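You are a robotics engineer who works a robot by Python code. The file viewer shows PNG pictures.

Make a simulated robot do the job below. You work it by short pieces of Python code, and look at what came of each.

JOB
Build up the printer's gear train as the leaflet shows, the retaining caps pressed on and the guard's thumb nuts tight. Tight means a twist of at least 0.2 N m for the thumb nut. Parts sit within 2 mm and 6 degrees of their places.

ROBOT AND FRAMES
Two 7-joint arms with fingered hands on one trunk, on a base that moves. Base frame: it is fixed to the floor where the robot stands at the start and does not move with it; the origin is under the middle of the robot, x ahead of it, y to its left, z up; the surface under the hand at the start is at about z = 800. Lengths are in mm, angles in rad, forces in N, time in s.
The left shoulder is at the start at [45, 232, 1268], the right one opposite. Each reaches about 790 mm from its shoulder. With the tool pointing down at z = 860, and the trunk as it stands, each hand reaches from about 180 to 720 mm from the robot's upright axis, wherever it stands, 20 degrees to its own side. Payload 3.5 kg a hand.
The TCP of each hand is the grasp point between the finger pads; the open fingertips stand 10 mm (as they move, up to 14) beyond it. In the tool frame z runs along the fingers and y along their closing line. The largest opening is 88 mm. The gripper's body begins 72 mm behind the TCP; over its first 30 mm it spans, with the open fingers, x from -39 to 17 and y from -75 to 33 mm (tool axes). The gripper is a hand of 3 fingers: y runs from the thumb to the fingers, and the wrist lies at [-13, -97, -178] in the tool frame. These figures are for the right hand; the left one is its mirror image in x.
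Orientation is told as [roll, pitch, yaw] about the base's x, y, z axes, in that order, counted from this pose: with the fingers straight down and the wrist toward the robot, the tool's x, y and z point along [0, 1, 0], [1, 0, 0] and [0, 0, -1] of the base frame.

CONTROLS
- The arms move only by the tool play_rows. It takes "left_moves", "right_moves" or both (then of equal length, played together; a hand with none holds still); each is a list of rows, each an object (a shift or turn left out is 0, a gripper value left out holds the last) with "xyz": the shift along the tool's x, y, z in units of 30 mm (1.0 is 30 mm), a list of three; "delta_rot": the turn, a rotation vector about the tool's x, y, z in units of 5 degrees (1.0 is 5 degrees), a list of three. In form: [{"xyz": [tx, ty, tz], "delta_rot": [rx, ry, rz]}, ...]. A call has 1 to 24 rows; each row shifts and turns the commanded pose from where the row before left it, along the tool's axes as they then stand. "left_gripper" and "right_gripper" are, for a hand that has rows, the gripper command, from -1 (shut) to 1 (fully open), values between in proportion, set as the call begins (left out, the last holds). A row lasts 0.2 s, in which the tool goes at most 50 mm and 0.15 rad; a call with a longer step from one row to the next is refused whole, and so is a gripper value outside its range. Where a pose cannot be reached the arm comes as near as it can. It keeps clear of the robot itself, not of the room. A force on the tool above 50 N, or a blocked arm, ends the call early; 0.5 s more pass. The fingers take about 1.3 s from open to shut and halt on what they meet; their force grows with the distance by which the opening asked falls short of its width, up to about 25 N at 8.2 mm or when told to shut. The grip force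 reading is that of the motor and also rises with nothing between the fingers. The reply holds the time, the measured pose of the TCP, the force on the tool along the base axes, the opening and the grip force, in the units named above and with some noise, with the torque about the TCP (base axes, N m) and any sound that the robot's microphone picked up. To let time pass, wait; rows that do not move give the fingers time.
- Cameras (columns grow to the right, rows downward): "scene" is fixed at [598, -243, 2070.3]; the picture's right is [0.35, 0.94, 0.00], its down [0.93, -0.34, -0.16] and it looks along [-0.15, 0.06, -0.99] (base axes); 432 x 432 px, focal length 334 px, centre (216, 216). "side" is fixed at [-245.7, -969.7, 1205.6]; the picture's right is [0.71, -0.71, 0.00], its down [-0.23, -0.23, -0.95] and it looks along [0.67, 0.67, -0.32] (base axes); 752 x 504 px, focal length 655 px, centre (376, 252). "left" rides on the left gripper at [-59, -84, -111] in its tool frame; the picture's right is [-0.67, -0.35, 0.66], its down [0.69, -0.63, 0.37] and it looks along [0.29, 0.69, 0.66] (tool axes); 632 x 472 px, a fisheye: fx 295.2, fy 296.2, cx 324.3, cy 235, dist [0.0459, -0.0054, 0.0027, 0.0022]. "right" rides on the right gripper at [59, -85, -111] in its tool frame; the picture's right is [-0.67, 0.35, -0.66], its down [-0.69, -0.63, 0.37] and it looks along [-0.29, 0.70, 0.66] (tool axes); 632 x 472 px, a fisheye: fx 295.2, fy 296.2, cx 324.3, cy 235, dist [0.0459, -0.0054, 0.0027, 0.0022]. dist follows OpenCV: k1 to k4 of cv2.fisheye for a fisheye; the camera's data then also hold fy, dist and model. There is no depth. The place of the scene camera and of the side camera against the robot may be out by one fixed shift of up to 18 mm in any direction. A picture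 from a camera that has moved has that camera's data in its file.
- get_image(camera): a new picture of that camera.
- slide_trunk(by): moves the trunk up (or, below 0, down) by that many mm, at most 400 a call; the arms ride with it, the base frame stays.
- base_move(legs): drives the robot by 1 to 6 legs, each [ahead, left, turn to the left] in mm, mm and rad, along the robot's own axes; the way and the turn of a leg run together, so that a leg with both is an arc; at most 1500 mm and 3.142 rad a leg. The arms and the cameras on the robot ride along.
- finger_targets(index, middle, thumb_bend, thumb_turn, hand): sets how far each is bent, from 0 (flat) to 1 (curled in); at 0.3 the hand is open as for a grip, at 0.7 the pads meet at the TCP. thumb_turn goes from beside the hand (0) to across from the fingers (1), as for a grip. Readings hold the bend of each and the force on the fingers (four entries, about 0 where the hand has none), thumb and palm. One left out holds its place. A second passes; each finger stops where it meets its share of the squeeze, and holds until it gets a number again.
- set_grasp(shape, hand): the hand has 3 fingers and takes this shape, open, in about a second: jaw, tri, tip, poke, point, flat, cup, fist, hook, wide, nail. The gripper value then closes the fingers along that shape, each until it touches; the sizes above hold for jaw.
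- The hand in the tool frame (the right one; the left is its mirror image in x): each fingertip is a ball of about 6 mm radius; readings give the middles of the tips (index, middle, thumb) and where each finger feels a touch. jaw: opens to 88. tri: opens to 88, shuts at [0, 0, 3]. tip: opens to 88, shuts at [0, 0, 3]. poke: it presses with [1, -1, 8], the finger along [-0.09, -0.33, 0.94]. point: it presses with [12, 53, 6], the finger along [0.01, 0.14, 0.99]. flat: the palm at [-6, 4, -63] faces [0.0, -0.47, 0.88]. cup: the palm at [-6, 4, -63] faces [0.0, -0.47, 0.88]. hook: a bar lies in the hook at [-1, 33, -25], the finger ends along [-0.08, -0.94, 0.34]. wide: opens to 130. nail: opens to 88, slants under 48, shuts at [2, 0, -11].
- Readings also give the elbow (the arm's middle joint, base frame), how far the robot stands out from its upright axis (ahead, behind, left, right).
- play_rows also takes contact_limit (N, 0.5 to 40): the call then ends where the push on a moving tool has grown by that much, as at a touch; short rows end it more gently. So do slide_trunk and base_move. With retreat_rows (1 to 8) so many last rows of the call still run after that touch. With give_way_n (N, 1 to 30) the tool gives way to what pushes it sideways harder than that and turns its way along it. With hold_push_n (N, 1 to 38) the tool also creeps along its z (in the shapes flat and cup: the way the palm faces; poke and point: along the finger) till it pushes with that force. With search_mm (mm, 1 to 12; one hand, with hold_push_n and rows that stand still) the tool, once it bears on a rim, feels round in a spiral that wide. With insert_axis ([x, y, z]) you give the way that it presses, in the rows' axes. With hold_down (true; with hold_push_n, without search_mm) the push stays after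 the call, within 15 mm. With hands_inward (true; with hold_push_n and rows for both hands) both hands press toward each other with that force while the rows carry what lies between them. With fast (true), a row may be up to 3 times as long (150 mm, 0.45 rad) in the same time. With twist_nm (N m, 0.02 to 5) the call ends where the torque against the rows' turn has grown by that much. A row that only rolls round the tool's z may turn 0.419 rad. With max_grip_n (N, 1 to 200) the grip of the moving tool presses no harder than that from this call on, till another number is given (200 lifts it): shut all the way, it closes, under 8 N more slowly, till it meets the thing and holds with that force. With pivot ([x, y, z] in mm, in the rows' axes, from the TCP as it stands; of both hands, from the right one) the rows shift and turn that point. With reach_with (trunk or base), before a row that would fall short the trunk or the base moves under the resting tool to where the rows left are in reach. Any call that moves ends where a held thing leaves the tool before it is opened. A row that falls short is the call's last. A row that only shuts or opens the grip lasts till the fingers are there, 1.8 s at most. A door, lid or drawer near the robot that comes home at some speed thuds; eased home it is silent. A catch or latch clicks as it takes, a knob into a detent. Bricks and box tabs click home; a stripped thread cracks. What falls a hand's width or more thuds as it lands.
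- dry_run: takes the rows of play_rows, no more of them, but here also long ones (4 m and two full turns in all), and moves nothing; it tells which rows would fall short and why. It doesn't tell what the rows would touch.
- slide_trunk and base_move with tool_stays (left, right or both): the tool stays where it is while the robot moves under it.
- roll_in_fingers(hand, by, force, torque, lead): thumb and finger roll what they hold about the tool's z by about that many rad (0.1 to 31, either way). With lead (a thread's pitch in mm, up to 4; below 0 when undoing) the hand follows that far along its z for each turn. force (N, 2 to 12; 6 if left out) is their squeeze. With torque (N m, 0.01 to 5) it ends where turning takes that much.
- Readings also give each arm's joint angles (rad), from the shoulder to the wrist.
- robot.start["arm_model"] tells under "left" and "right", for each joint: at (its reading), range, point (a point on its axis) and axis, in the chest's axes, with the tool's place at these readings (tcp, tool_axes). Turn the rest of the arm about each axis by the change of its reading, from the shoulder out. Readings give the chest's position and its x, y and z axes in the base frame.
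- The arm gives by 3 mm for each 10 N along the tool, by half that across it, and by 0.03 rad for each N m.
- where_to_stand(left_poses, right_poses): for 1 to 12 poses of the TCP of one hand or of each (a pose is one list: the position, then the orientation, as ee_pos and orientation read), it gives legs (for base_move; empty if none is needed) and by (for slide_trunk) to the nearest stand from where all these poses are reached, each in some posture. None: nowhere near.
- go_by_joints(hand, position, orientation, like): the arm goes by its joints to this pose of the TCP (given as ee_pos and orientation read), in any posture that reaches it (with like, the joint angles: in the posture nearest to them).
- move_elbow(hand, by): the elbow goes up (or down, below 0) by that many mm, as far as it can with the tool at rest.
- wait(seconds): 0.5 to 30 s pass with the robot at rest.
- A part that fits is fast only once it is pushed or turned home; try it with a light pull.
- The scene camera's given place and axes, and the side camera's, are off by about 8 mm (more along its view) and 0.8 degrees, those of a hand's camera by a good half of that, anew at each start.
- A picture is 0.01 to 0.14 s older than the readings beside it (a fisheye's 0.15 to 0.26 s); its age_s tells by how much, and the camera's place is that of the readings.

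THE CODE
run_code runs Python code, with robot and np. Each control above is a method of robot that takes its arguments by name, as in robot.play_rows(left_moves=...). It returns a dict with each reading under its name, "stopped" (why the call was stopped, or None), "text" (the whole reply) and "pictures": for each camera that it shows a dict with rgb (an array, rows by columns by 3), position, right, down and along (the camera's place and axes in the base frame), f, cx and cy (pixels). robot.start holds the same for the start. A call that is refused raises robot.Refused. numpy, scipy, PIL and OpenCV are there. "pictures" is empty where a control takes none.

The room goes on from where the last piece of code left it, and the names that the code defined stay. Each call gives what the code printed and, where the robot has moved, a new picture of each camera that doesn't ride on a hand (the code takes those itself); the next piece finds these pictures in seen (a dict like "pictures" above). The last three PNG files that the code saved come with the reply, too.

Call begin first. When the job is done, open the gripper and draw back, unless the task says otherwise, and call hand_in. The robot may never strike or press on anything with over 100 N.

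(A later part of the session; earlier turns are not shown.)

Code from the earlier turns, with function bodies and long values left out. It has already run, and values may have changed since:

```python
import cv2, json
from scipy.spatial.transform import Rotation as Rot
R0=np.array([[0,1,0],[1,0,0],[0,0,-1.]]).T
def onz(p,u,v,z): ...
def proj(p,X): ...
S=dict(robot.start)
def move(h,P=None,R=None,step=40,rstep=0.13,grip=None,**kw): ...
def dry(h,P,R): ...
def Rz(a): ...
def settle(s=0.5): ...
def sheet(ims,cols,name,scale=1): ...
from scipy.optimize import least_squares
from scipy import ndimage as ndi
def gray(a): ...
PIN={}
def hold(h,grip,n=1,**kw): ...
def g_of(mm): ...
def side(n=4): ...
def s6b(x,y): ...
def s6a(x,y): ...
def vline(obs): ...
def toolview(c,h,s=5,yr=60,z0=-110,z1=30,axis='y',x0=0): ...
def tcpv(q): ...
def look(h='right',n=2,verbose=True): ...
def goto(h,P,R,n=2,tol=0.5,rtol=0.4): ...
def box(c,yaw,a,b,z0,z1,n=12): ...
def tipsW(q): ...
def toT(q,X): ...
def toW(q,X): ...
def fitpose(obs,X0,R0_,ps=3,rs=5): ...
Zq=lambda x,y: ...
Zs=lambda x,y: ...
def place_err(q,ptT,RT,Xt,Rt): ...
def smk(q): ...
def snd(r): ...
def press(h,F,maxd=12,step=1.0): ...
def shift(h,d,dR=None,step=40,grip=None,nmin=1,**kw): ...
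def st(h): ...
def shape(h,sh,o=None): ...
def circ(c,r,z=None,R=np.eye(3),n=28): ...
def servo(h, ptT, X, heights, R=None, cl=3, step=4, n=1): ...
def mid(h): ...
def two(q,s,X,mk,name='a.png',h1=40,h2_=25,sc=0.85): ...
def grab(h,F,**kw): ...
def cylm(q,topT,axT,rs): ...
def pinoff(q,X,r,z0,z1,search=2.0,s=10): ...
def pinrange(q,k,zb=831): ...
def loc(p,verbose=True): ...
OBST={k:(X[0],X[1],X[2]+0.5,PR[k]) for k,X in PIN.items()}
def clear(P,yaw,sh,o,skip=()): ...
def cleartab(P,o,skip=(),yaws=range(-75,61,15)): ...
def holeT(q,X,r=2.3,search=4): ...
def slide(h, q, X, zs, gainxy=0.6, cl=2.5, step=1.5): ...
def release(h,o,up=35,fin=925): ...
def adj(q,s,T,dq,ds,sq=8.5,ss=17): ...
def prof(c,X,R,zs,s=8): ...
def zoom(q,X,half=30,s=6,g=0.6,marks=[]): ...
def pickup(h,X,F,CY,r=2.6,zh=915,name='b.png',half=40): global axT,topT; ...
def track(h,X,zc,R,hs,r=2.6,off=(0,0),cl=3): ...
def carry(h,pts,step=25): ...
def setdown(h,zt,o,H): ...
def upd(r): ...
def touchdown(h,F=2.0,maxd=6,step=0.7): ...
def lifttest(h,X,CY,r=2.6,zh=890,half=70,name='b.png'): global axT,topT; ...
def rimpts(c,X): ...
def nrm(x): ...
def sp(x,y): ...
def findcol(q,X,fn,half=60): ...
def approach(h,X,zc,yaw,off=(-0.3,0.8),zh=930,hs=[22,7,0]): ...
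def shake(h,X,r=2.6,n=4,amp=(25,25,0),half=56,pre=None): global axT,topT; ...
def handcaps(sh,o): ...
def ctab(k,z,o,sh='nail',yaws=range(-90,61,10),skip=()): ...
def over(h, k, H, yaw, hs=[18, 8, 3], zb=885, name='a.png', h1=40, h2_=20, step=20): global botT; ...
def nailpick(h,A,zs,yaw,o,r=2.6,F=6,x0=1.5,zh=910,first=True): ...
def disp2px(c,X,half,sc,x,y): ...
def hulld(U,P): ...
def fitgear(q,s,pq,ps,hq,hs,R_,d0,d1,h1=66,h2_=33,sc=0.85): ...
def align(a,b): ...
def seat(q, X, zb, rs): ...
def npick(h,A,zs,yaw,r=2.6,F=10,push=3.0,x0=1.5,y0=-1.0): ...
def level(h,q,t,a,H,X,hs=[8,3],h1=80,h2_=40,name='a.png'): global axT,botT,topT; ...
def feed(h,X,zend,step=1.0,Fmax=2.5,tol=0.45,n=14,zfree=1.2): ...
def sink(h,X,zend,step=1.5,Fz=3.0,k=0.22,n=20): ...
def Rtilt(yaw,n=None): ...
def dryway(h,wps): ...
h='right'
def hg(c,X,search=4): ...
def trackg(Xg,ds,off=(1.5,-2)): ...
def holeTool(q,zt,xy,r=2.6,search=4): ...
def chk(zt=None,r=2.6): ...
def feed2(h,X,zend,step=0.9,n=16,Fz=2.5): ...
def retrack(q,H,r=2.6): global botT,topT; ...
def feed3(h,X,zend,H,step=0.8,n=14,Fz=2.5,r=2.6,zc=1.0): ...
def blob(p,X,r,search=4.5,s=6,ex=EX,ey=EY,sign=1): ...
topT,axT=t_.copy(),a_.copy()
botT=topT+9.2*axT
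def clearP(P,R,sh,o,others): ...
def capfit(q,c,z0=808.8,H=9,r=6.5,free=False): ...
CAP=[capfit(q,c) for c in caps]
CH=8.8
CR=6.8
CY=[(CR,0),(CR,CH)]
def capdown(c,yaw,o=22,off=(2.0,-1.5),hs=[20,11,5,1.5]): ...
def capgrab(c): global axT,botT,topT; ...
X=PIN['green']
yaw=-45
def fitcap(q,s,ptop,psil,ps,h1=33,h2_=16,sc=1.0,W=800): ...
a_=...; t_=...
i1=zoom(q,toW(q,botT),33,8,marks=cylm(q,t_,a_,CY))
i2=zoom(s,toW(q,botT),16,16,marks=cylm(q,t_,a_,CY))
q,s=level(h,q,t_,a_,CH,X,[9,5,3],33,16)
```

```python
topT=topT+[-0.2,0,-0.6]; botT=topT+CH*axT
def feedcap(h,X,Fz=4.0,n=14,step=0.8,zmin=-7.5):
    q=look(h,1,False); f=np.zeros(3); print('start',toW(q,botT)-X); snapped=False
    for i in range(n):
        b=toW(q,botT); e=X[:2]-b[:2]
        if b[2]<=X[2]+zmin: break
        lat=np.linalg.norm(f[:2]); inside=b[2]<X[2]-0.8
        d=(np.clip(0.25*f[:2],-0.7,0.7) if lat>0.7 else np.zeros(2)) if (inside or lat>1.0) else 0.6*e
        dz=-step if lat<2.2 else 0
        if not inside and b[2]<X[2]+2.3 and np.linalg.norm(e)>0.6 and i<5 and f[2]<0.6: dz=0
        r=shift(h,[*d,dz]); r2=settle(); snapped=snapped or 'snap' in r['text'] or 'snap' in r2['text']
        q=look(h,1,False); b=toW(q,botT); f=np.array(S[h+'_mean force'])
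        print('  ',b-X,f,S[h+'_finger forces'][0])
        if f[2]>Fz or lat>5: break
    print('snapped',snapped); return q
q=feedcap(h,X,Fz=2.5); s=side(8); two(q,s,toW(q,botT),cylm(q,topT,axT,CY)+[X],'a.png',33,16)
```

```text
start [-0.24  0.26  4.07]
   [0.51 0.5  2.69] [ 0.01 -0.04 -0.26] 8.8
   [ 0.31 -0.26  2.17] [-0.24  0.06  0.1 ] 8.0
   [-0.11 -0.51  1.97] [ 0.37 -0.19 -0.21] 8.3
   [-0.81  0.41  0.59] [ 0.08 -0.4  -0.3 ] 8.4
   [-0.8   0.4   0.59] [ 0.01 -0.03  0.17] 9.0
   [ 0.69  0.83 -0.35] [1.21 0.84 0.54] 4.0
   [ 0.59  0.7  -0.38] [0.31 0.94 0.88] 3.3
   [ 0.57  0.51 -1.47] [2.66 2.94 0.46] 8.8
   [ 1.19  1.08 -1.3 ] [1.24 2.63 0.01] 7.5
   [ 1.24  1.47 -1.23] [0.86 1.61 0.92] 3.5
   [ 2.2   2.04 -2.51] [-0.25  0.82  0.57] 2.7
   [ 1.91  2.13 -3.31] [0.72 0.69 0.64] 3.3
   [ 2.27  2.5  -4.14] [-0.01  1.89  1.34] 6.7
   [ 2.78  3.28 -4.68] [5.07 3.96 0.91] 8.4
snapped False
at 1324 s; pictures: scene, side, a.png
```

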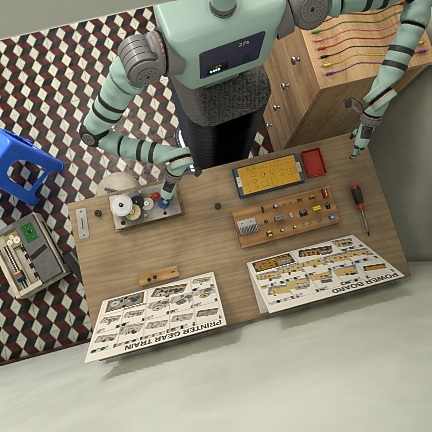

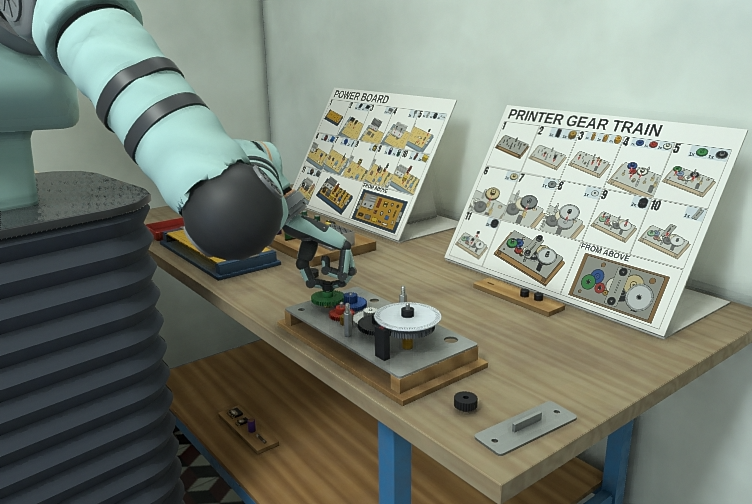

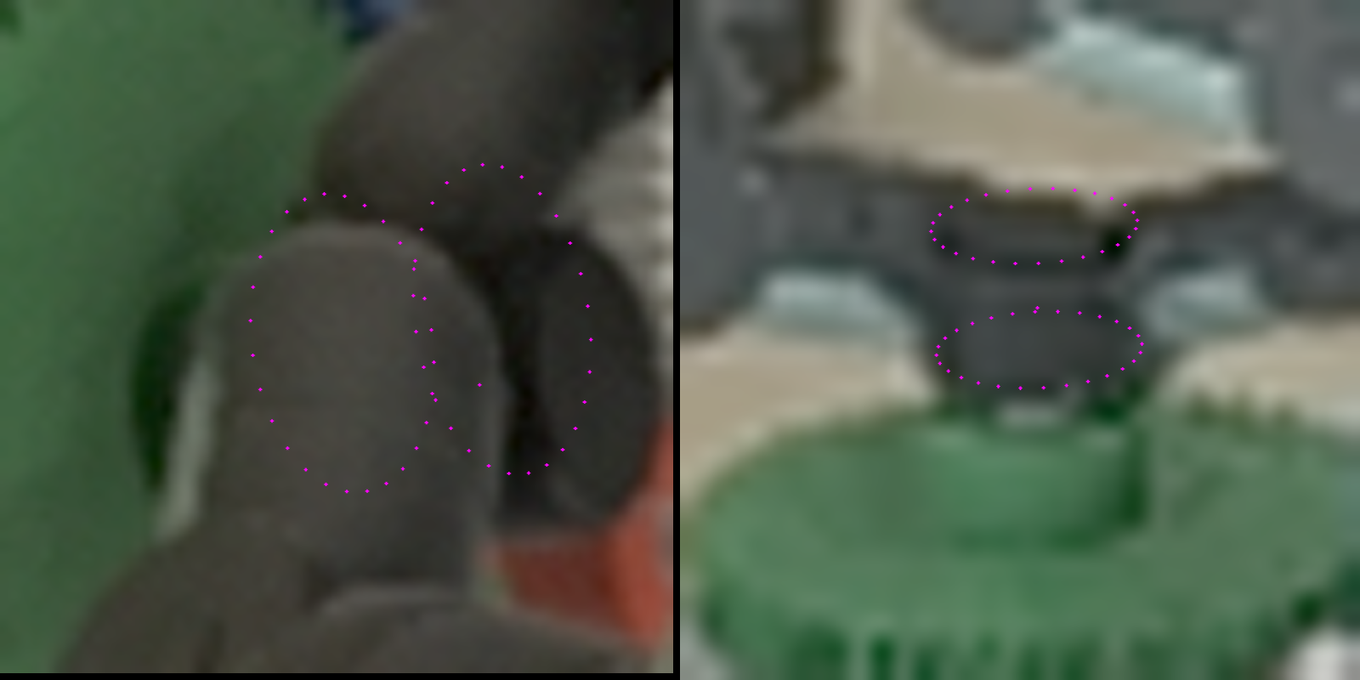

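```python
print(S[h+'_fingertips'],S[h+'_touch'])
hold(h,g_of(24),3); settle(); print(S[h+'_mean force'],S[h+'_finger forces'])
shift(h,[0,0,35],step=6,contact_limit=4); move(h,[305,-325,905],Rz(-30)@R0,step=10,rstep=0.06); q=look(h,3,False); s=side(10)
mk=seat(q,X,853.8,[(7.3,0)])+seat(q,X,856.3,[(CR,0),(CR,CH)])
two(q,s,X,mk,'a.png',33,16); print(S[h+'_elbow'])
```

```text
[[2.7, 3.9, -10.9], [-6.7, -2.6, -49.2], [3.8, -8.0, -12.0]] [[0.9, 1.6, -11.0], None, [1.2, -5.9, -11.9]]
[0.04, 0.07, 0.11] [0.0, 0.1, 0.1, 0.0, 0.1, 0.0]
[45.9, -521.5, 1129.1]
at 1330 s; pictures: scene, side, a.png
```

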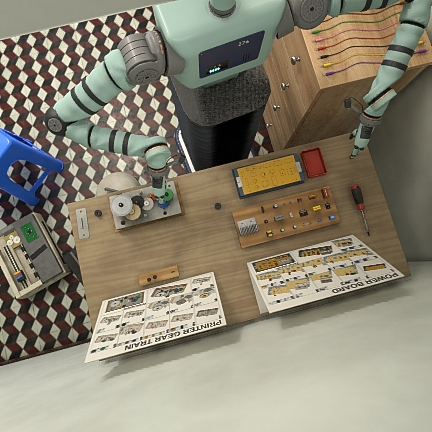

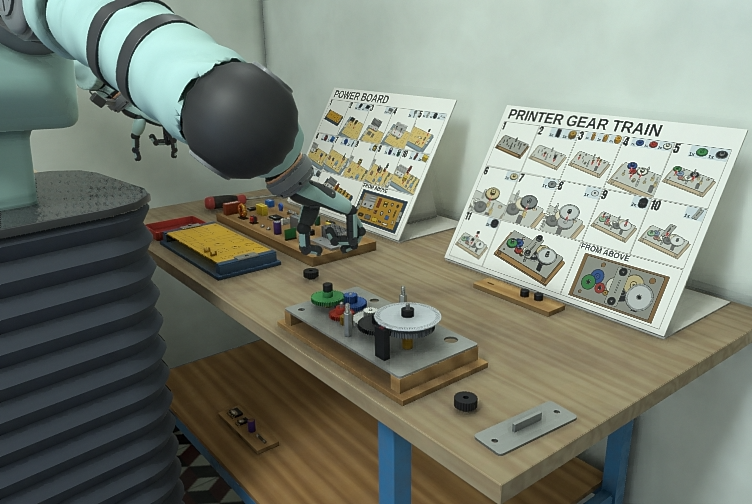

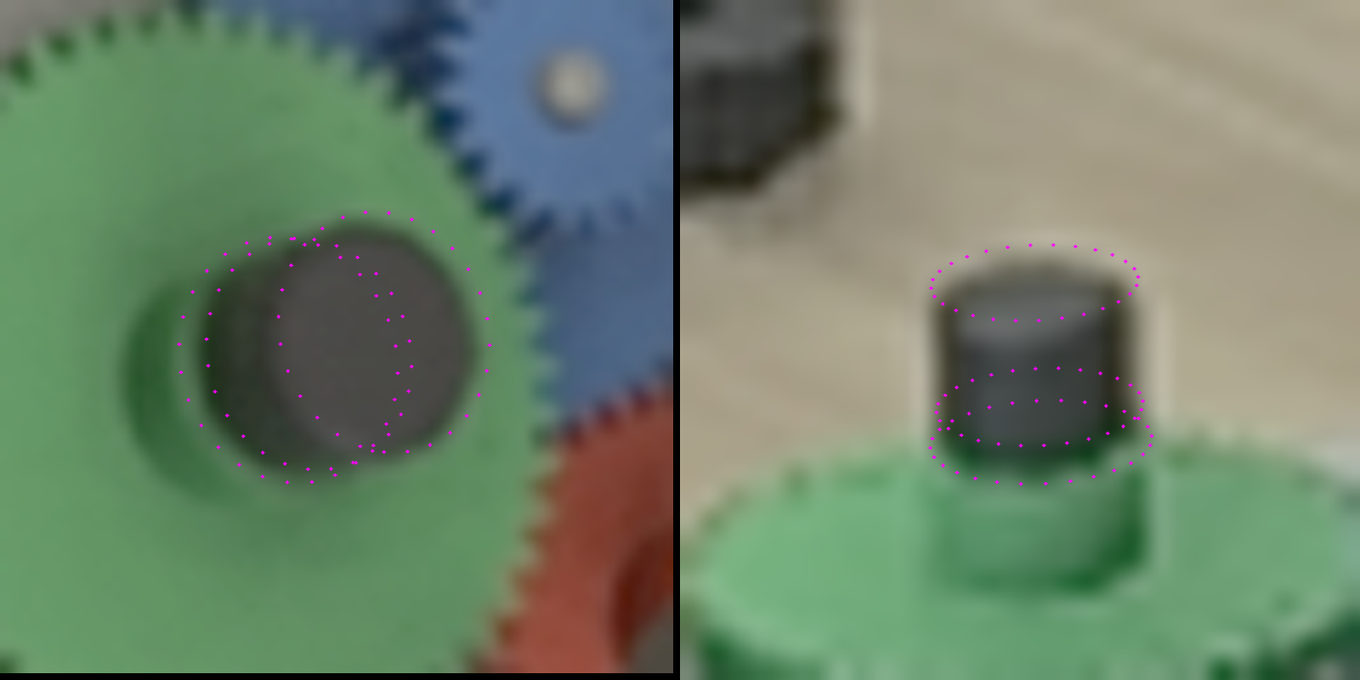

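```python
OBST['greenC']=(X[0],X[1],864.5,7)
def Rpre(yaw,t=8):  # hand tilted so that a cap with its axis at [sin t,0,cos t] in the tool stands upright
    R=Rz(yaw)@R0; a=np.array([np.sin(np.radians(t)),0,np.cos(np.radians(t))]); return align(R@a,[0,0,-1])@R
def capdown(c,R,o=22,off=(3.6,-1.5),hs=[20,11,5,1.5]):
    hold(h,g_of(o),3); settle()
    q=servo(h,np.array([off[0],off[1],-4.5]),c,hs,R,cl=3.5)
    touchdown(h,1.0,5); q=look(h,2,False); s=side(4); print('cap in tool',toT(q,c),toT(q,c+[0,0,6]))
    two(q,s,c,seat(q,c,808.8,[(CR,0),(CR,CH)]),'a.png',50,33); return q,s
R=Rpre(22); print(clearP([*CAP[1][:2],804],R,'nail',22,[CAP[2]]))
print(dryway(h,[([500,-440,890],Rz(0)@R0),([*CAP[1][:2],850],R),([*CAP[1][:2],801],R)]).split('\n')[0])
move(h,[480,-430,900],Rz(0)@R0,step=25); move(h,[548,CAP[1][1],868],R,step=18); q=look(h,3)
c2=capfit(q,CAP[1],H=CH,r=CR+0.2); c3=capfit(q,CAP[2],H=CH,r=CR+0.2); print(c2,c3)
move(h,[c2[0],c2[1],845],R,step=8,contact_limit=4)
q,s=capdown(c2,R)
```

```text
(np.float64(19.5), np.float64(10.8))
every row is in reach
loc n 32 [] pins [] [] d [ 1.1   1.28 -0.05 -0.08 -0.89  1.13]
  tcp vis [ 547.9  -469.05  865.08] [-8.07 -0.02 22.57] read [ 546.1 -470.2  865.4]
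  capfit [ 0.08 -0.5   7.    8.8 ] 0.31
  capfit [  8.   -10.61   7.     8.8 ] 8.4
[ 568.05 -469.22  808.8 ] [ 577.88 -502.53  808.8 ]
  at [ 0.49 -1.54 20.54] d [1.02 1.08 0.34] F [0.12, 0.0, 0.04]
  at [ 0.17 -0.11  9.55] d [ 0.75 -0.   -0.46] F [-0.03, -0.19, -0.31]
  at [-1.01  0.72  5.64] d [ 0.82 -0.04  0.15] F [-0.43, -0.28, -0.07]
  at [-0.42  1.45  1.1 ] d [ 1.26  0.9  -0.01] F [0.26, 0.21, -0.17]
   z [569.2, -472.2, 805.9] [0.28, -0.22, 0.26] [0.0, 0.0, 0.1, 0.1, 0.0, 0.0] None
   z [570.0, -472.3, 805.9] [-0.28, -0.1, 0.05] [0.0, 0.1, 0.0, 0.0, 0.0, 0.0] None
   z [570.0, -472.3, 805.9] [-0.47, 0.16, -0.29] [0.0, 0.0, 0.1, 0.1, 0.1, 0.0] None
   z [569.6, -472.5, 806.3] [0.49, -0.23, 0.17] [0.4, 0.1, 0.0, 0.1, 0.1, 0.0] None
   z [569.8, -472.3, 806.0] [0.03, -0.47, 0.85] [1.3, 0.0, 0.1, 0.0, 0.0, 0.1] [[5.5, 14.2, -3.6], None, None]
   z [570.4, -473.1, 804.2] [-0.09, -0.8, 2.99] [2.5, 0.0, 0.0, 0.1, 0.5, 0.0] [[5.7, 14.1, -5.7], None, [5.9, -13.9, -4.7]]
cap in tool [ 2.36 -1.85 -5.55] [  1.53  -1.84 -11.49]
at 1350 s; pictures: scene, side, a.png
```

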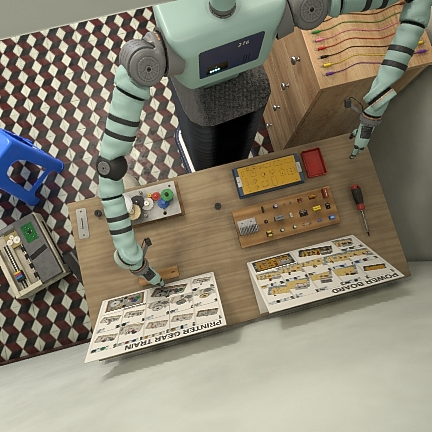

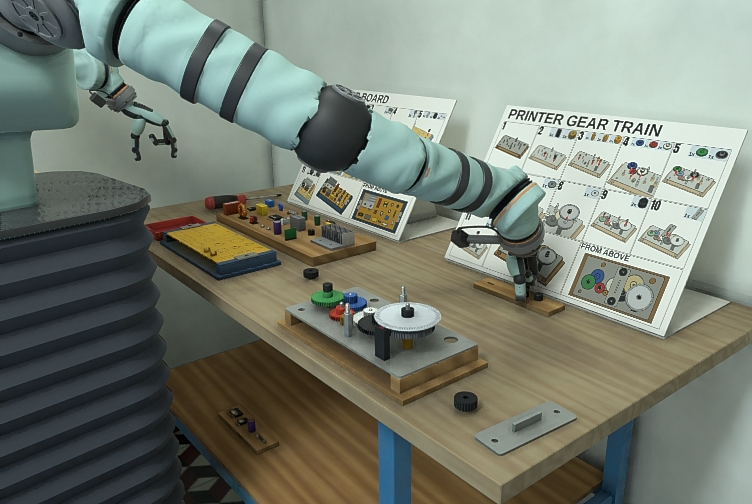

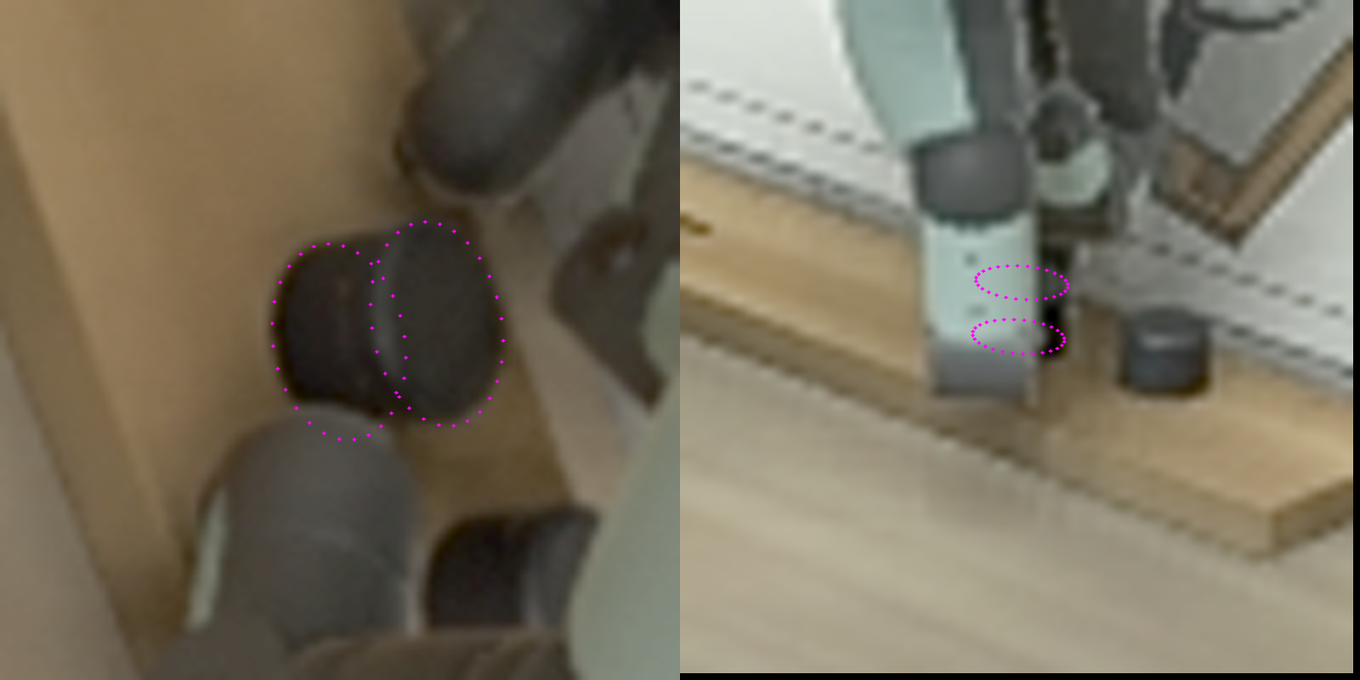

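```python
shift(h,q['Rv']@np.array([-1.2,0,0])+[0,0,1.5]); touchdown(h,0.8,3); q=look(h,2,False); print(toT(q,c2))
q=capgrab(c2)
```

```text
z [571.4, -472.9, 804.5] [-0.18, 0.12, 2.17] [2.6, 0.0, 0.0, 0.0, 0.0, 0.1] [[5.4, 14.2, -4.4], None, None]
[ 3.7  -2.17 -4.66]
9.4 [[2.1, 8.8, -10.7], [-7.4, -2.3, -49.4], [1.5, -13.2, -12.0]] [8.2, 0.0, 0.0, 0.0, 8.0, 0.0] [[2.2, 5.6, -10.0], None, [1.7, -8.7, -10.7]] [0.22, -0.08, 0.29]
[ 3.85 -2.2  -5.84]
[[2.1, 8.8, -10.7], [-7.4, -2.3, -49.4], [1.5, -13.2, -12.0]] [7.8, 0.1, 0.0, 0.0, 7.9, 0.0] [[2.5, 4.7, -9.8], None, [2.4, -7.9, -10.1]]
[[2.7, 8.0, -10.9], [-7.4, -2.3, -49.4], [1.2, -12.8, -12.5]] [7.5, 0.0, 0.0, 0.1, 7.4, 0.0] [[2.9, 5.4, -8.8], None, [1.8, -8.5, -10.5]]
at 1363 s; pictures: scene, side, a.png
```

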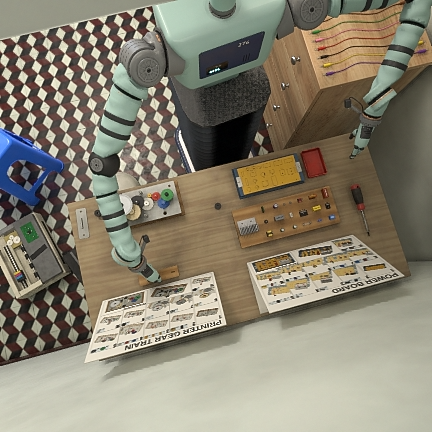

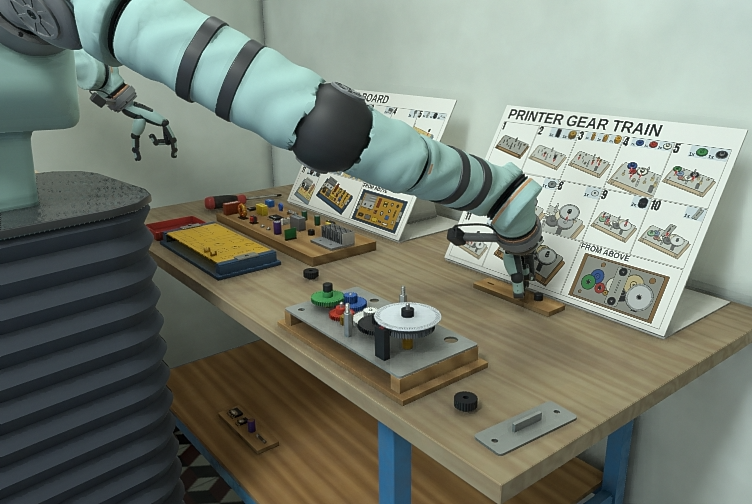

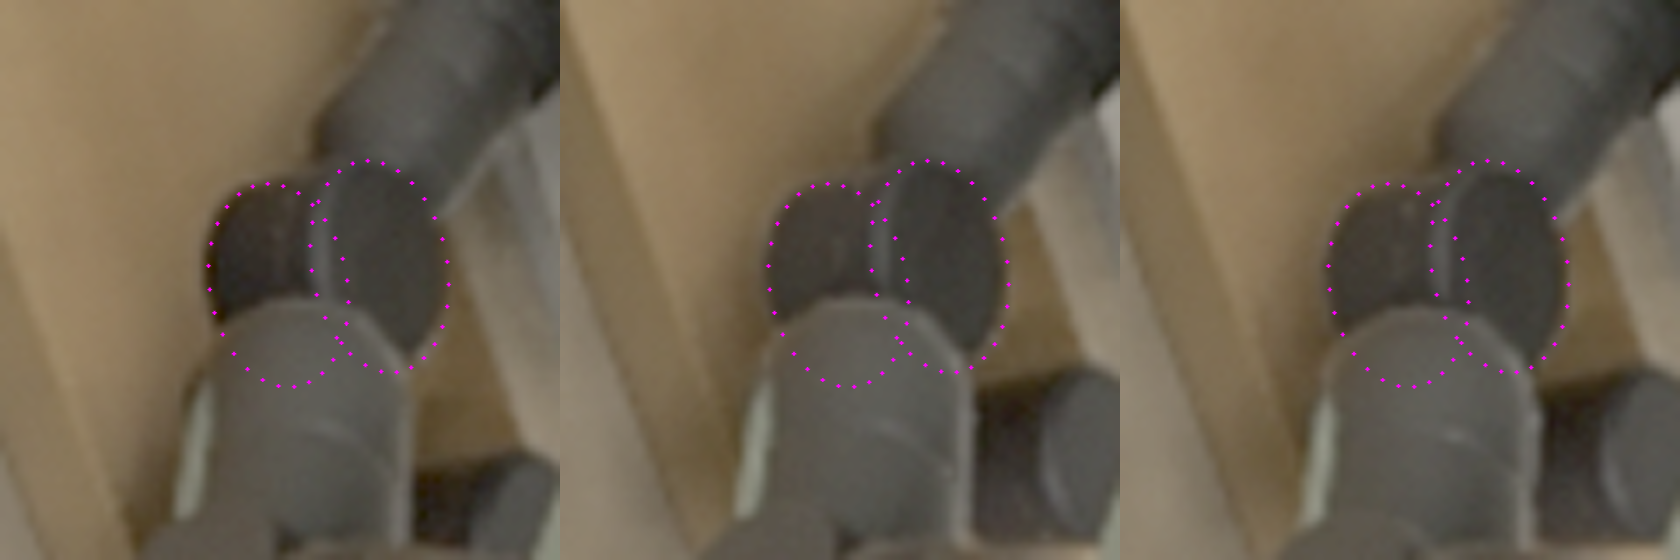

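```python
def capover(X,yaw,via,zb=892):
    R=Rz(yaw)@R0; R=align(R@axT,[0,0,-1])@R
    shift(h,[-10,0,22],step=8)
    for P,yw in via:
        Rv=Rz(yw)@R0; r=move(h,P,align(Rv@axT,[0,0,-1])@Rv,step=16,rstep=0.06); assert not r['stopped']
    tg=X-R@botT
    r=move(h,[tg[0],tg[1],zb+botT[2]],R,step=14,rstep=0.06); print(S[h+'_finger forces'])
    if X[2]+26<zb-6: move(h,tg+[0,0,26],R,step=12)
    q=servo(h,botT,X,[13,6],R); q=look(h,4,False); s=side(10)
    two(q,s,toW(q,botT),cylm(q,topT,axT,CY)+[X],'a.png',33,16,1.0); print(S[h+'_fingertips'],S[h+'_touch'],S[h+'_elbow']); return q,s
X=PIN['red']
q,s=capover(X,-32,[([450,-410,850],0),([400,-380,885],-20)])
```

```text
STOP stopped in row 6 (right hand): the held thing left the tool; the commanded pose is now the measured one
Traceback (most recent call last):
  File "code161", line 12, in <module>
    q,s=capover(X,-32,[([450,-410,850],0),([400,-380,885],-20)])
        ~~~~~~~^^^^^^^^^^^^^^^^^^^^^^^^^^^^^^^^^^^^^^^^^^^^^^^^^
  File "code161", line 5, in capover
    Rv=Rz(yw)@R0; r=move(h,P,align(Rv@axT,[0,0,-1])@Rv,step=16,rstep=0.06); assert not r['stopped']
                                                                                   ^^^^^^^^^^^^^^^^
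AssertionError
at 1365 s; pictures: scene, side
```

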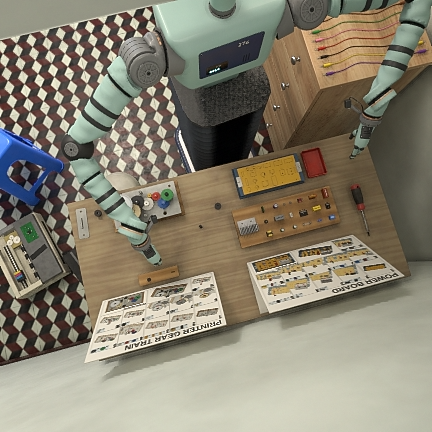

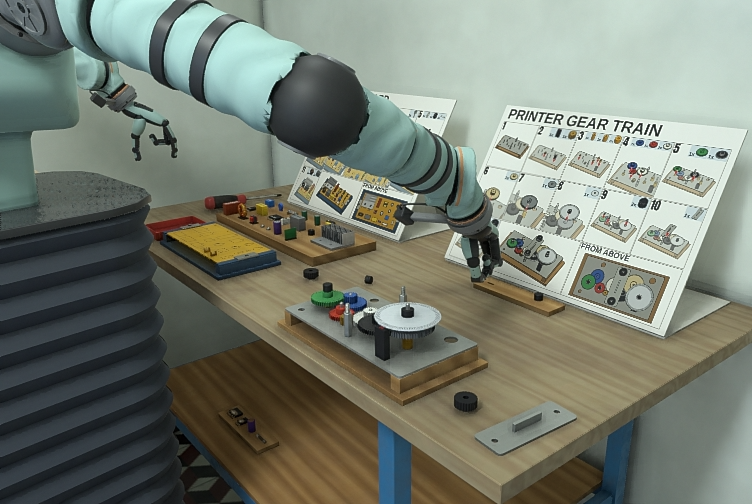

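```python
settle(2); s=side(6); c=onz(s,369,280,805); print(c)
hold(h,g_of(30),3); shift(h,[0,0,45])
move(h,[c[0]-10,c[1]-30,880],Rz(0)@R0,step=25); q=look(h,3); s=side(8)
two(q,s,c,[c],'a.png',50,20,1.0)
```

```text
[ 455.   -243.26  805.  ]
loc n 15 [] pins [] [] d [ 0.28  1.    0.08  0.25 -0.12  1.28]
  tcp vis [ 445.36 -275.22  879.18] [ 0.03 -0.11  0.22] read [ 445.1 -276.1  879.1]
at 1373 s; pictures: scene, side, a.png
```

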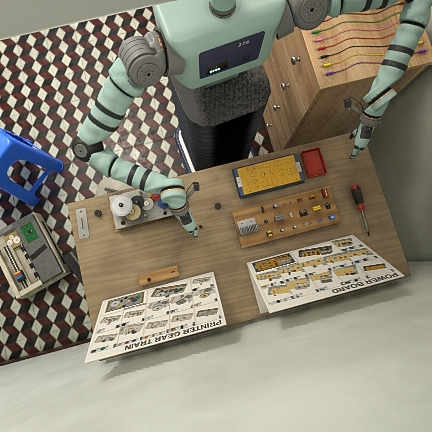

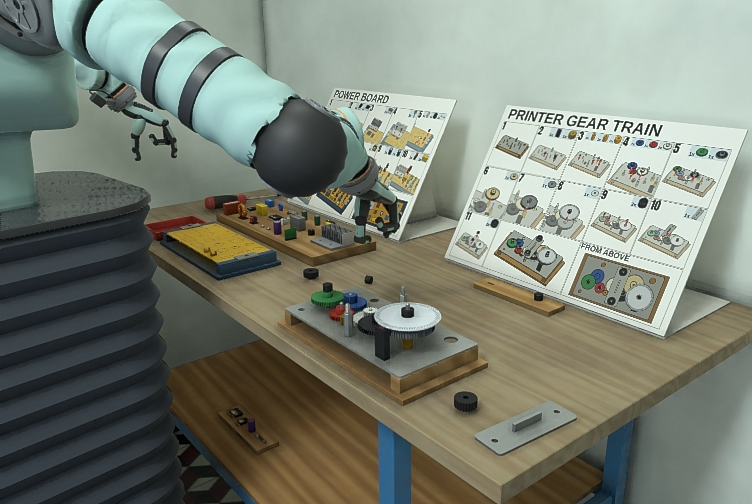

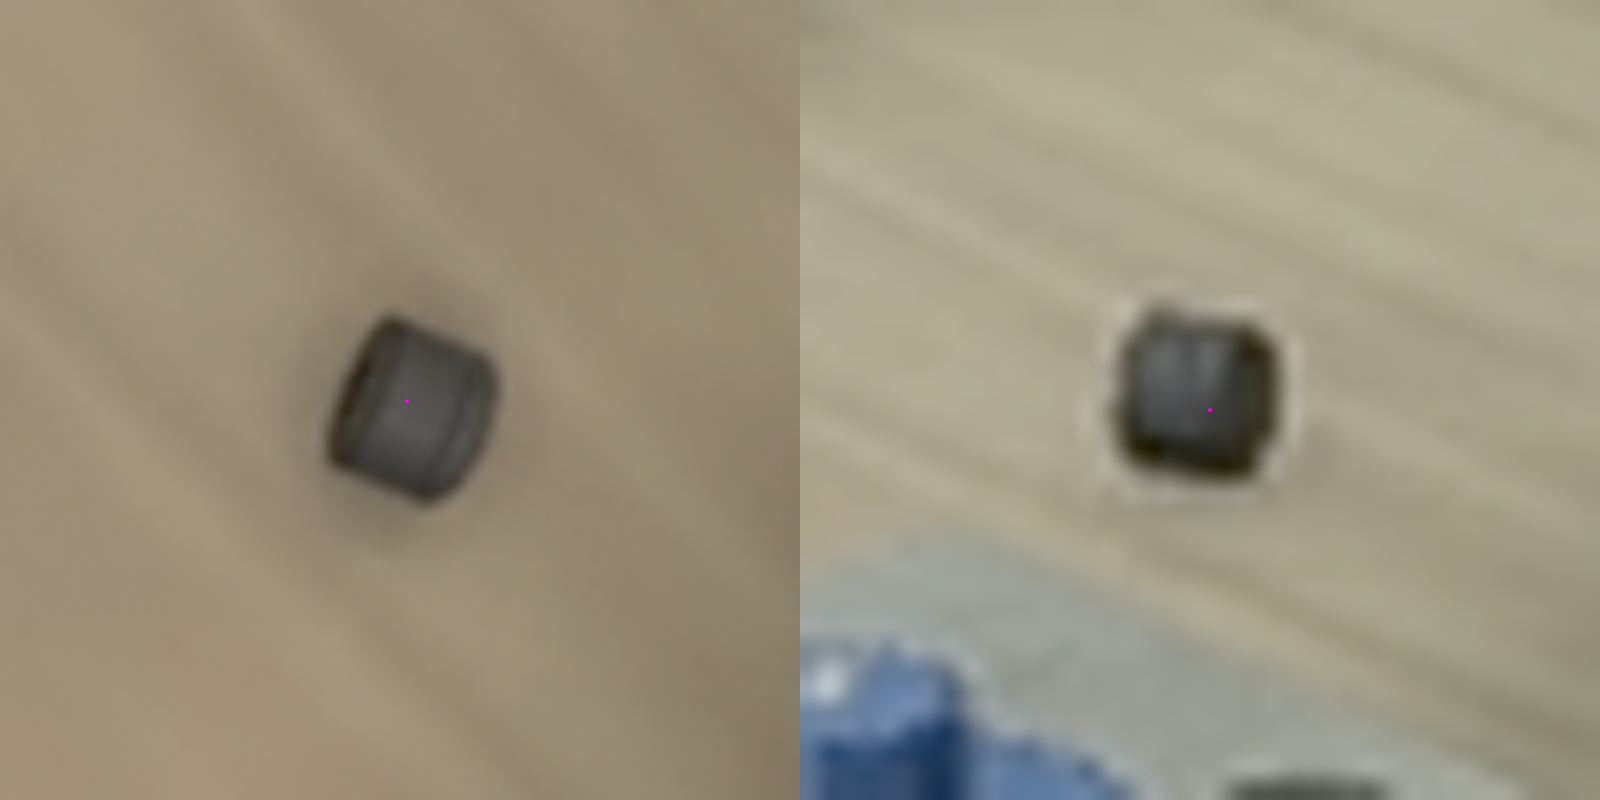

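```python
def silh(q,C,hf=26,K=8):
    u,v=proj(q,C); g=gray(q['rgb']); u0,v0=int(round(u)),int(round(v))
    a=cv2.resize(g[v0-hf:v0+hf,u0-hf:u0+hf].astype(np.float32),None,fx=K,fy=K,interpolation=cv2.INTER_CUBIC)
    lo=np.percentile(a[hf*K-20:hf*K+20,hf*K-20:hf*K+20],50); hi=np.percentile(a,60); m=a<(lo+hi)/2
    lab,n=ndi.label(m); m=lab==lab[hf*K,hf*K]; cs,_=cv2.findContours(m.astype(np.uint8),cv2.RETR_EXTERNAL,cv2.CHAIN_APPROX_NONE)
    return (cs[0][::6,0]+0.5)/K-0.5+[u0-hf,v0-hf]
def lying(C,ang,n=48):
    a=np.array([np.cos(ang),np.sin(ang),0]); Rq=align([0,0,1],a)
    return [circ(C+a*(d-CH/2),r,R=Rq,n=n) for r,d in((6.8,0),(6.8,7.4),(5.6,8.8))]
def fitlying(qs,C,ang):
    Ps=[silh(q,C) for q in qs]
    def f(x):
        M=np.vstack(lying(np.array([x[0],x[1],807.2]),x[2])); return np.concatenate([hulld(proj(q,M),P) for q,P in zip(qs,Ps)])
    so=least_squares(f,[C[0],C[1],ang],loss='soft_l1',f_scale=0.5); print(so.x[:2],np.degrees(so.x[2]),np.sqrt(np.mean(so.fun**2)))
    return np.array([so.x[0],so.x[1],807.2]),so.x[2]
C,ang=fitlying([q],np.array([455,-243,807.2]),np.radians(-72)); q1=q
move(h,[C[0]+5,C[1]-20,860],Rz(60)@R0,step=15); q=look(h,3); C,ang=fitlying([q],C,ang); C,ang=fitlying([q1,q],C,ang)
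sheet([zoom(q1,C,25,10,marks=lying(C,ang,16)),zoom(q,C,25,10,marks=lying(C,ang,16))],2,'a.png')
yawc=np.degrees(ang)+90; print(yawc)
for al in(-30,-25,-20,35,40,45):
    R=Rpre(yawc,al); Cc=handcaps('tip',24); W=(C-R@[0,0,3])+Cc[:,:3]@R.T; k=np.argsort(W[:,2]-Cc[:,3]); 
    m=Cc[:,2]<-8; print(al,'min clear (not tips)',(W[m,2]-Cc[m,3]-800.4).min().round(1),'cam',(C+R@[59,-85,-114]).round(0),dry(h,C-R@[0,0,3],R).split('\n')[0][:80])
```

```text
[ 453.54 -244.1 ] -57.824342423397574 1.1019904057728342
loc n 2 [] pins [] [] d [ 0.16  1.3   0.02  0.39 -0.1   0.95]
  tcp vis [ 457.65 -262.19  860.97] [ 0.15  0.27 60.13] read [ 457.6 -262.2  861. ]
[ 453.08 -245.13] -151.524202224032 1.7695998274609337
[ 452.99 -244.34] -164.40138231677395 1.6763609295034838
-74.40138231677395
-30 min clear (not tips) 10.9 cam [ 424. -164.  935.] every row is in reach
-25 min clear (not tips) 11.3 cam [ 435. -161.  935.] every row is in reach
-20 min clear (not tips) 11.6 cam [ 446. -158.  935.] every row is in reach
35 min clear (not tips) 8.8 cam [ 540. -132.  867.] every row is in reach
40 min clear (not tips) 8.0 cam [ 544. -131.  857.] every row is in reach
45 min clear (not tips) 7.2 cam [ 548. -130.  846.] every row is in reach
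at 1376 s; pictures: scene, side, a.png
```

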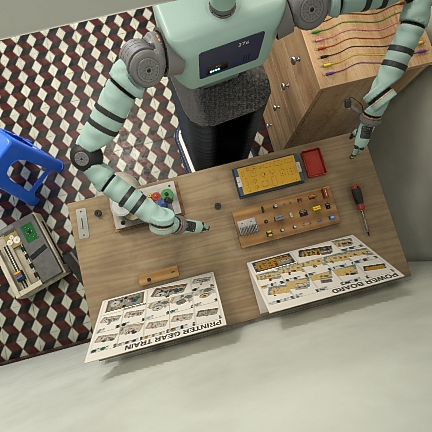

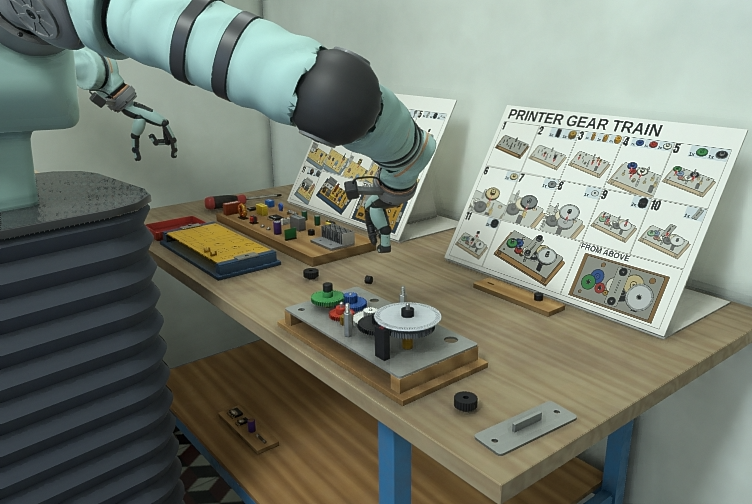

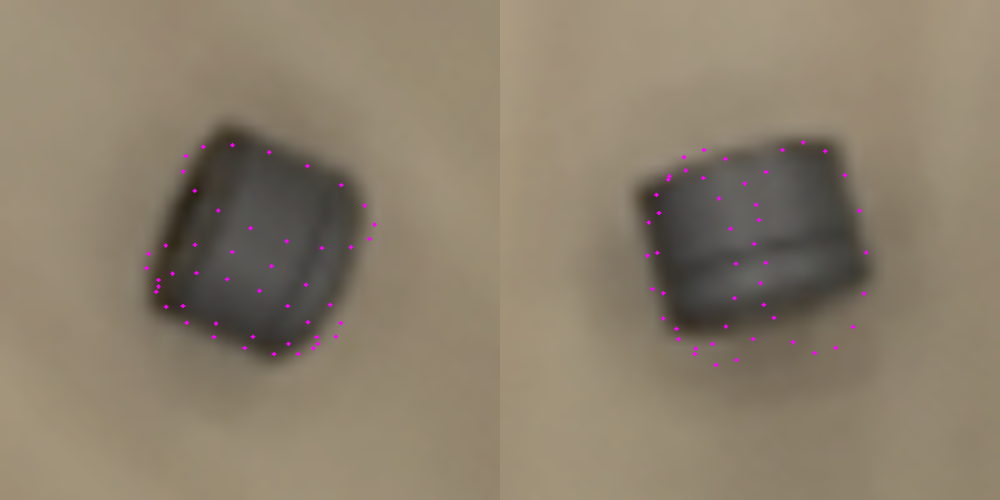

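```python
q2=q
def lying(C,ang,n=48):
    a=np.array([np.cos(ang),np.sin(ang),0]); Rq=align([0,0,1],a)
    return [circ(C+a*(d-CH/2),r,R=Rq,n=n) for r,d in((6.8,0),(6.8,8.0),(6.1,8.8))]
for a0 in(-45,-60,-75): C_,ang_=fitlying([q1,q2],np.array([453.5,-244.3,807.2]),np.radians(a0))
C,ang=fitlying([q1,q2],np.array([453.5,-244.3,807.2]),np.radians(-60))
shape(h,'tip',26)
move(h,[C[0],C[1]-10,850],Rz(-15)@R0,step=15); q=look(h,3); q3=q; C3,ang3=fitlying([q3],C,ang)
sheet([zoom(k,C,25,10,g=0.5,marks=lying(C,ang,16)) for k in(q1,q2,q3)],3,'a.png')
```

```text
[ 453.67 -244.18] 19.18132965619007 1.6988164959800112
[ 453.22 -244.37] -83.9299802548676 2.38173409376959
[ 453.23 -244.36] -83.14818757554937 2.389957649698732
[ 453.22 -244.37] -83.9299802548676 2.38173409376959
loc n 26 [] pins [] [] d [-0.39  0.17 -0.12  0.42 -0.26 -0.73]
  tcp vis [ 452.93 -254.6   849.7 ] [  0.44   0.01 -15.19] read [ 453.3 -254.2  850.3]
[ 453.25 -243.47] -67.22026891837129 0.8472917011265229
at 1383 s; pictures: scene, side, a.png
```

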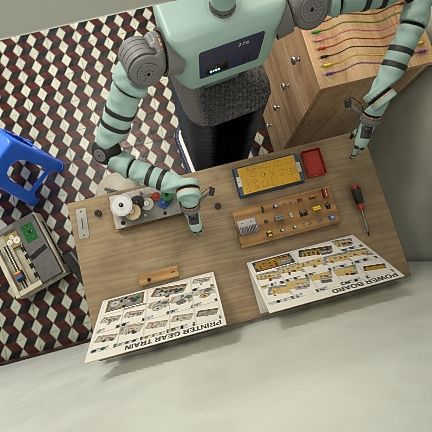

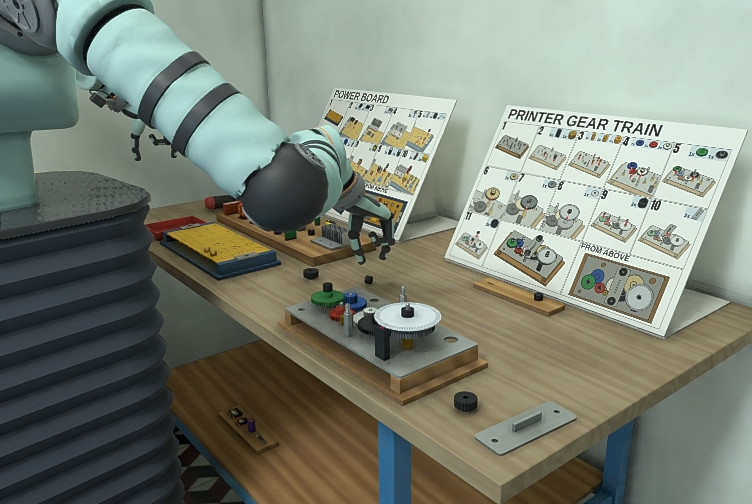

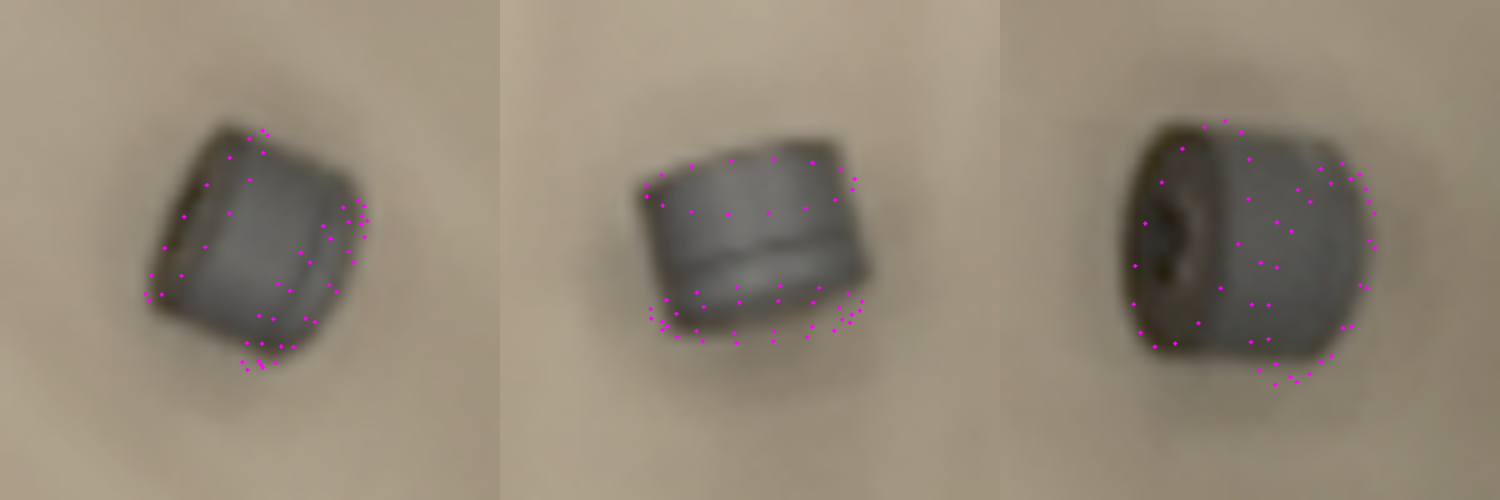

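```python
V=[[(225,122),(290,148),(350,180),(365,215),(350,280),(315,340),(280,362),(220,338),(150,305),(160,240),(190,165)],
[(x-500,y) for x,y in[(637,190),(700,162),(770,143),(835,138),(853,205),(872,275),(820,305),(750,328),(680,337),(660,270)]],
[(x-1000,y) for x,y in[(1170,122),(1250,128),(1325,142),(1360,180),(1375,250),(1355,320),(1310,360),(1240,360),(1160,360),(1130,310),(1120,245),(1135,165)]]]
Ps=[(np.array(v)+0.5)/10-0.5+np.round(proj(k,C))-25 for v,k in zip(V,(q1,q2,q3))]
def ly2(C,ang,r,H,n=48):
    a=np.array([np.cos(ang),np.sin(ang),0]); Rq=align([0,0,1],a)
    return [circ(C+a*(d-H/2),rr,R=Rq,n=n) for rr,d in((r,0),(r,H-0.8),(r-0.7,H))]
def f(x):
    return np.concatenate([hulld(proj(k,np.vstack(ly2(np.array([x[3+2*i],x[4+2*i],800.4+x[1]]),x[0],x[1],x[2]))),P) for i,(k,P) in enumerate(zip((q1,q2,q3),Ps))])
so=least_squares(f,[np.radians(-58),6.5,9]+[453.3,-243.6]*3); print(np.degrees(so.x[0]),so.x[1:],np.sqrt(np.mean(so.fun**2)))
ang=so.x[0]; CR,CH=so.x[1],so.x[2]; C=np.array([so.x[7],so.x[8],800.4+CR])
sheet([zoom(k,C,25,10,g=0.5,marks=ly2(C,ang,CR,CH,16)) for k in(q1,q2,q3)],3,'a.png')
yawc=np.degrees(ang)+90; print(yawc)
for al in(-30,35,40):
    R=Rpre(yawc,al); print(al,'cam',(C+R@[59,-85,-114]).round(0),'wrist',(C+R@[-13,-97,-181]).round(0),dry(h,C-R@[0,0,3],R).split('\n')[0][:120])
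```

```text
-68.87920876139268 [   6.7     9.72  453.66 -244.01  453.44 -243.31  453.63 -243.69] 0.20083467259978788
21.120791238607325
-30 cam [ 376. -280.  935.] wrist [ 400. -374.  957.] every row is in reach
35 cam [ 333. -168.  867.] wrist [ 330. -192.  963.] every row is in reach
40 cam [ 332. -164.  857.] wrist [ 325. -179.  954.] every row is in reach
at 1383 s; pictures: scene, side, a.png
```

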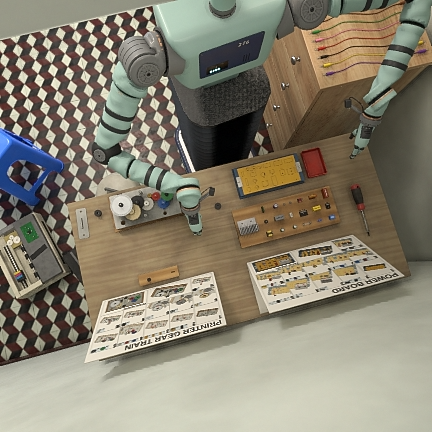

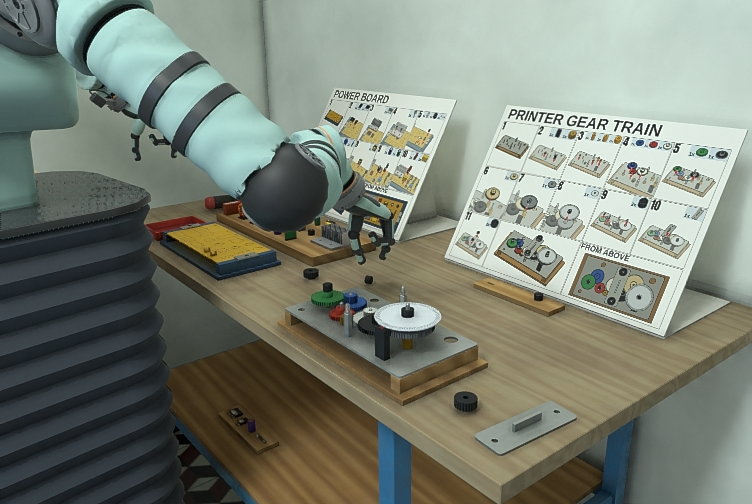

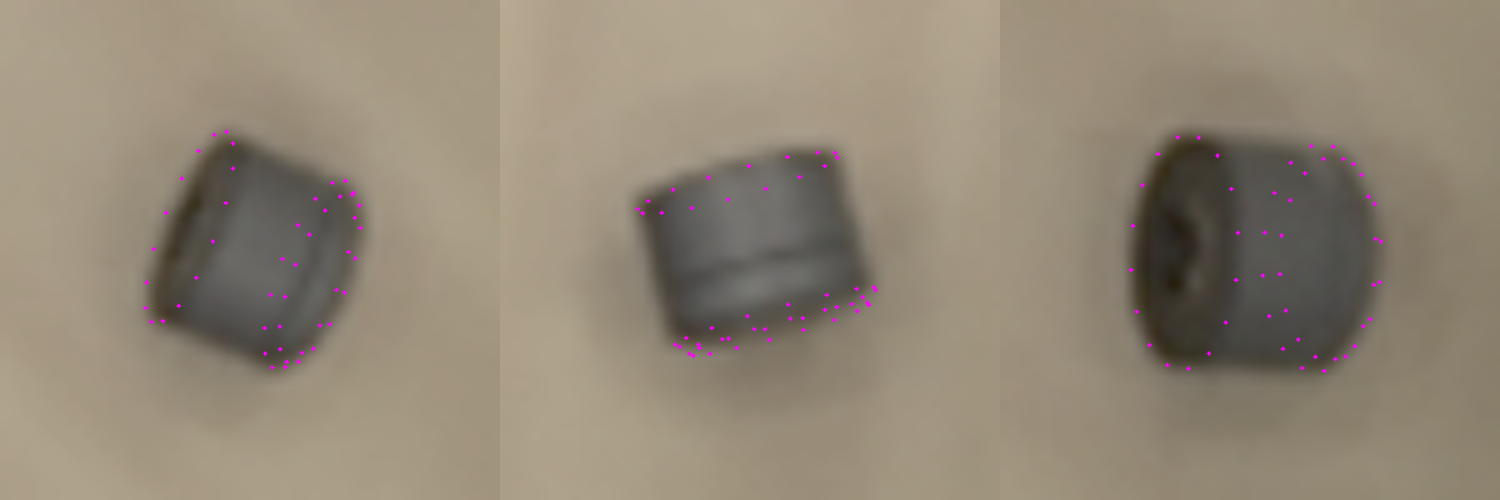

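```python
CR,CH=6.6,9.4; CY=[(CR,0),(CR,CH)]
Ra=Rpre(yawc,-30); hold(h,g_of(24),3); settle(); print(S[h+'_fingertips'])
pt=np.array([0.3,-0.3,3.0])
move(h,C+[0,0,45]-Ra@pt,Ra,step=10,rstep=0.08); print(S[h+'_elbow'])
q=servo(h,pt,C,[22,11,5,2.0],Ra,cl=3.5); s=side(6)
two(q,s,C,ly2(C,ang,CR,CH,16),'a.png',50,20); print(tipsW(q),toT(q,C),S[h+'_elbow'])
```

```text
[[-0.1, 18.0, 2.9], [-6.7, -3.6, -40.0], [0.4, -18.6, 2.1]]
[147.7, -478.2, 1103.9]
  at [-0.59  1.14 21.86] d [ 0.06  0.9  -0.38] F [-0.15, 0.01, 0.27]
  at [-0.95 -1.06 10.61] d [0.3  1.01 0.11] F [-0.06, 0.11, -0.02]
  at [ 1.59 -0.02  4.78] d [-0.02  0.91 -0.54] F [-0.47, 0.08, 0.14]
  at [ 0.01 -0.29  1.86] d [ 0.05  1.32 -0.67] F [0.1, -0.41, -0.11]
[[ 470.84 -237.73  808.89]
 [ 460.43 -270.81  842.77]
 [ 436.71 -250.94  809.75]] [-0.39 -0.21  4.75] [146.6, -461.6, 1080.2]
at 1393 s; pictures: scene, side, a.png
```

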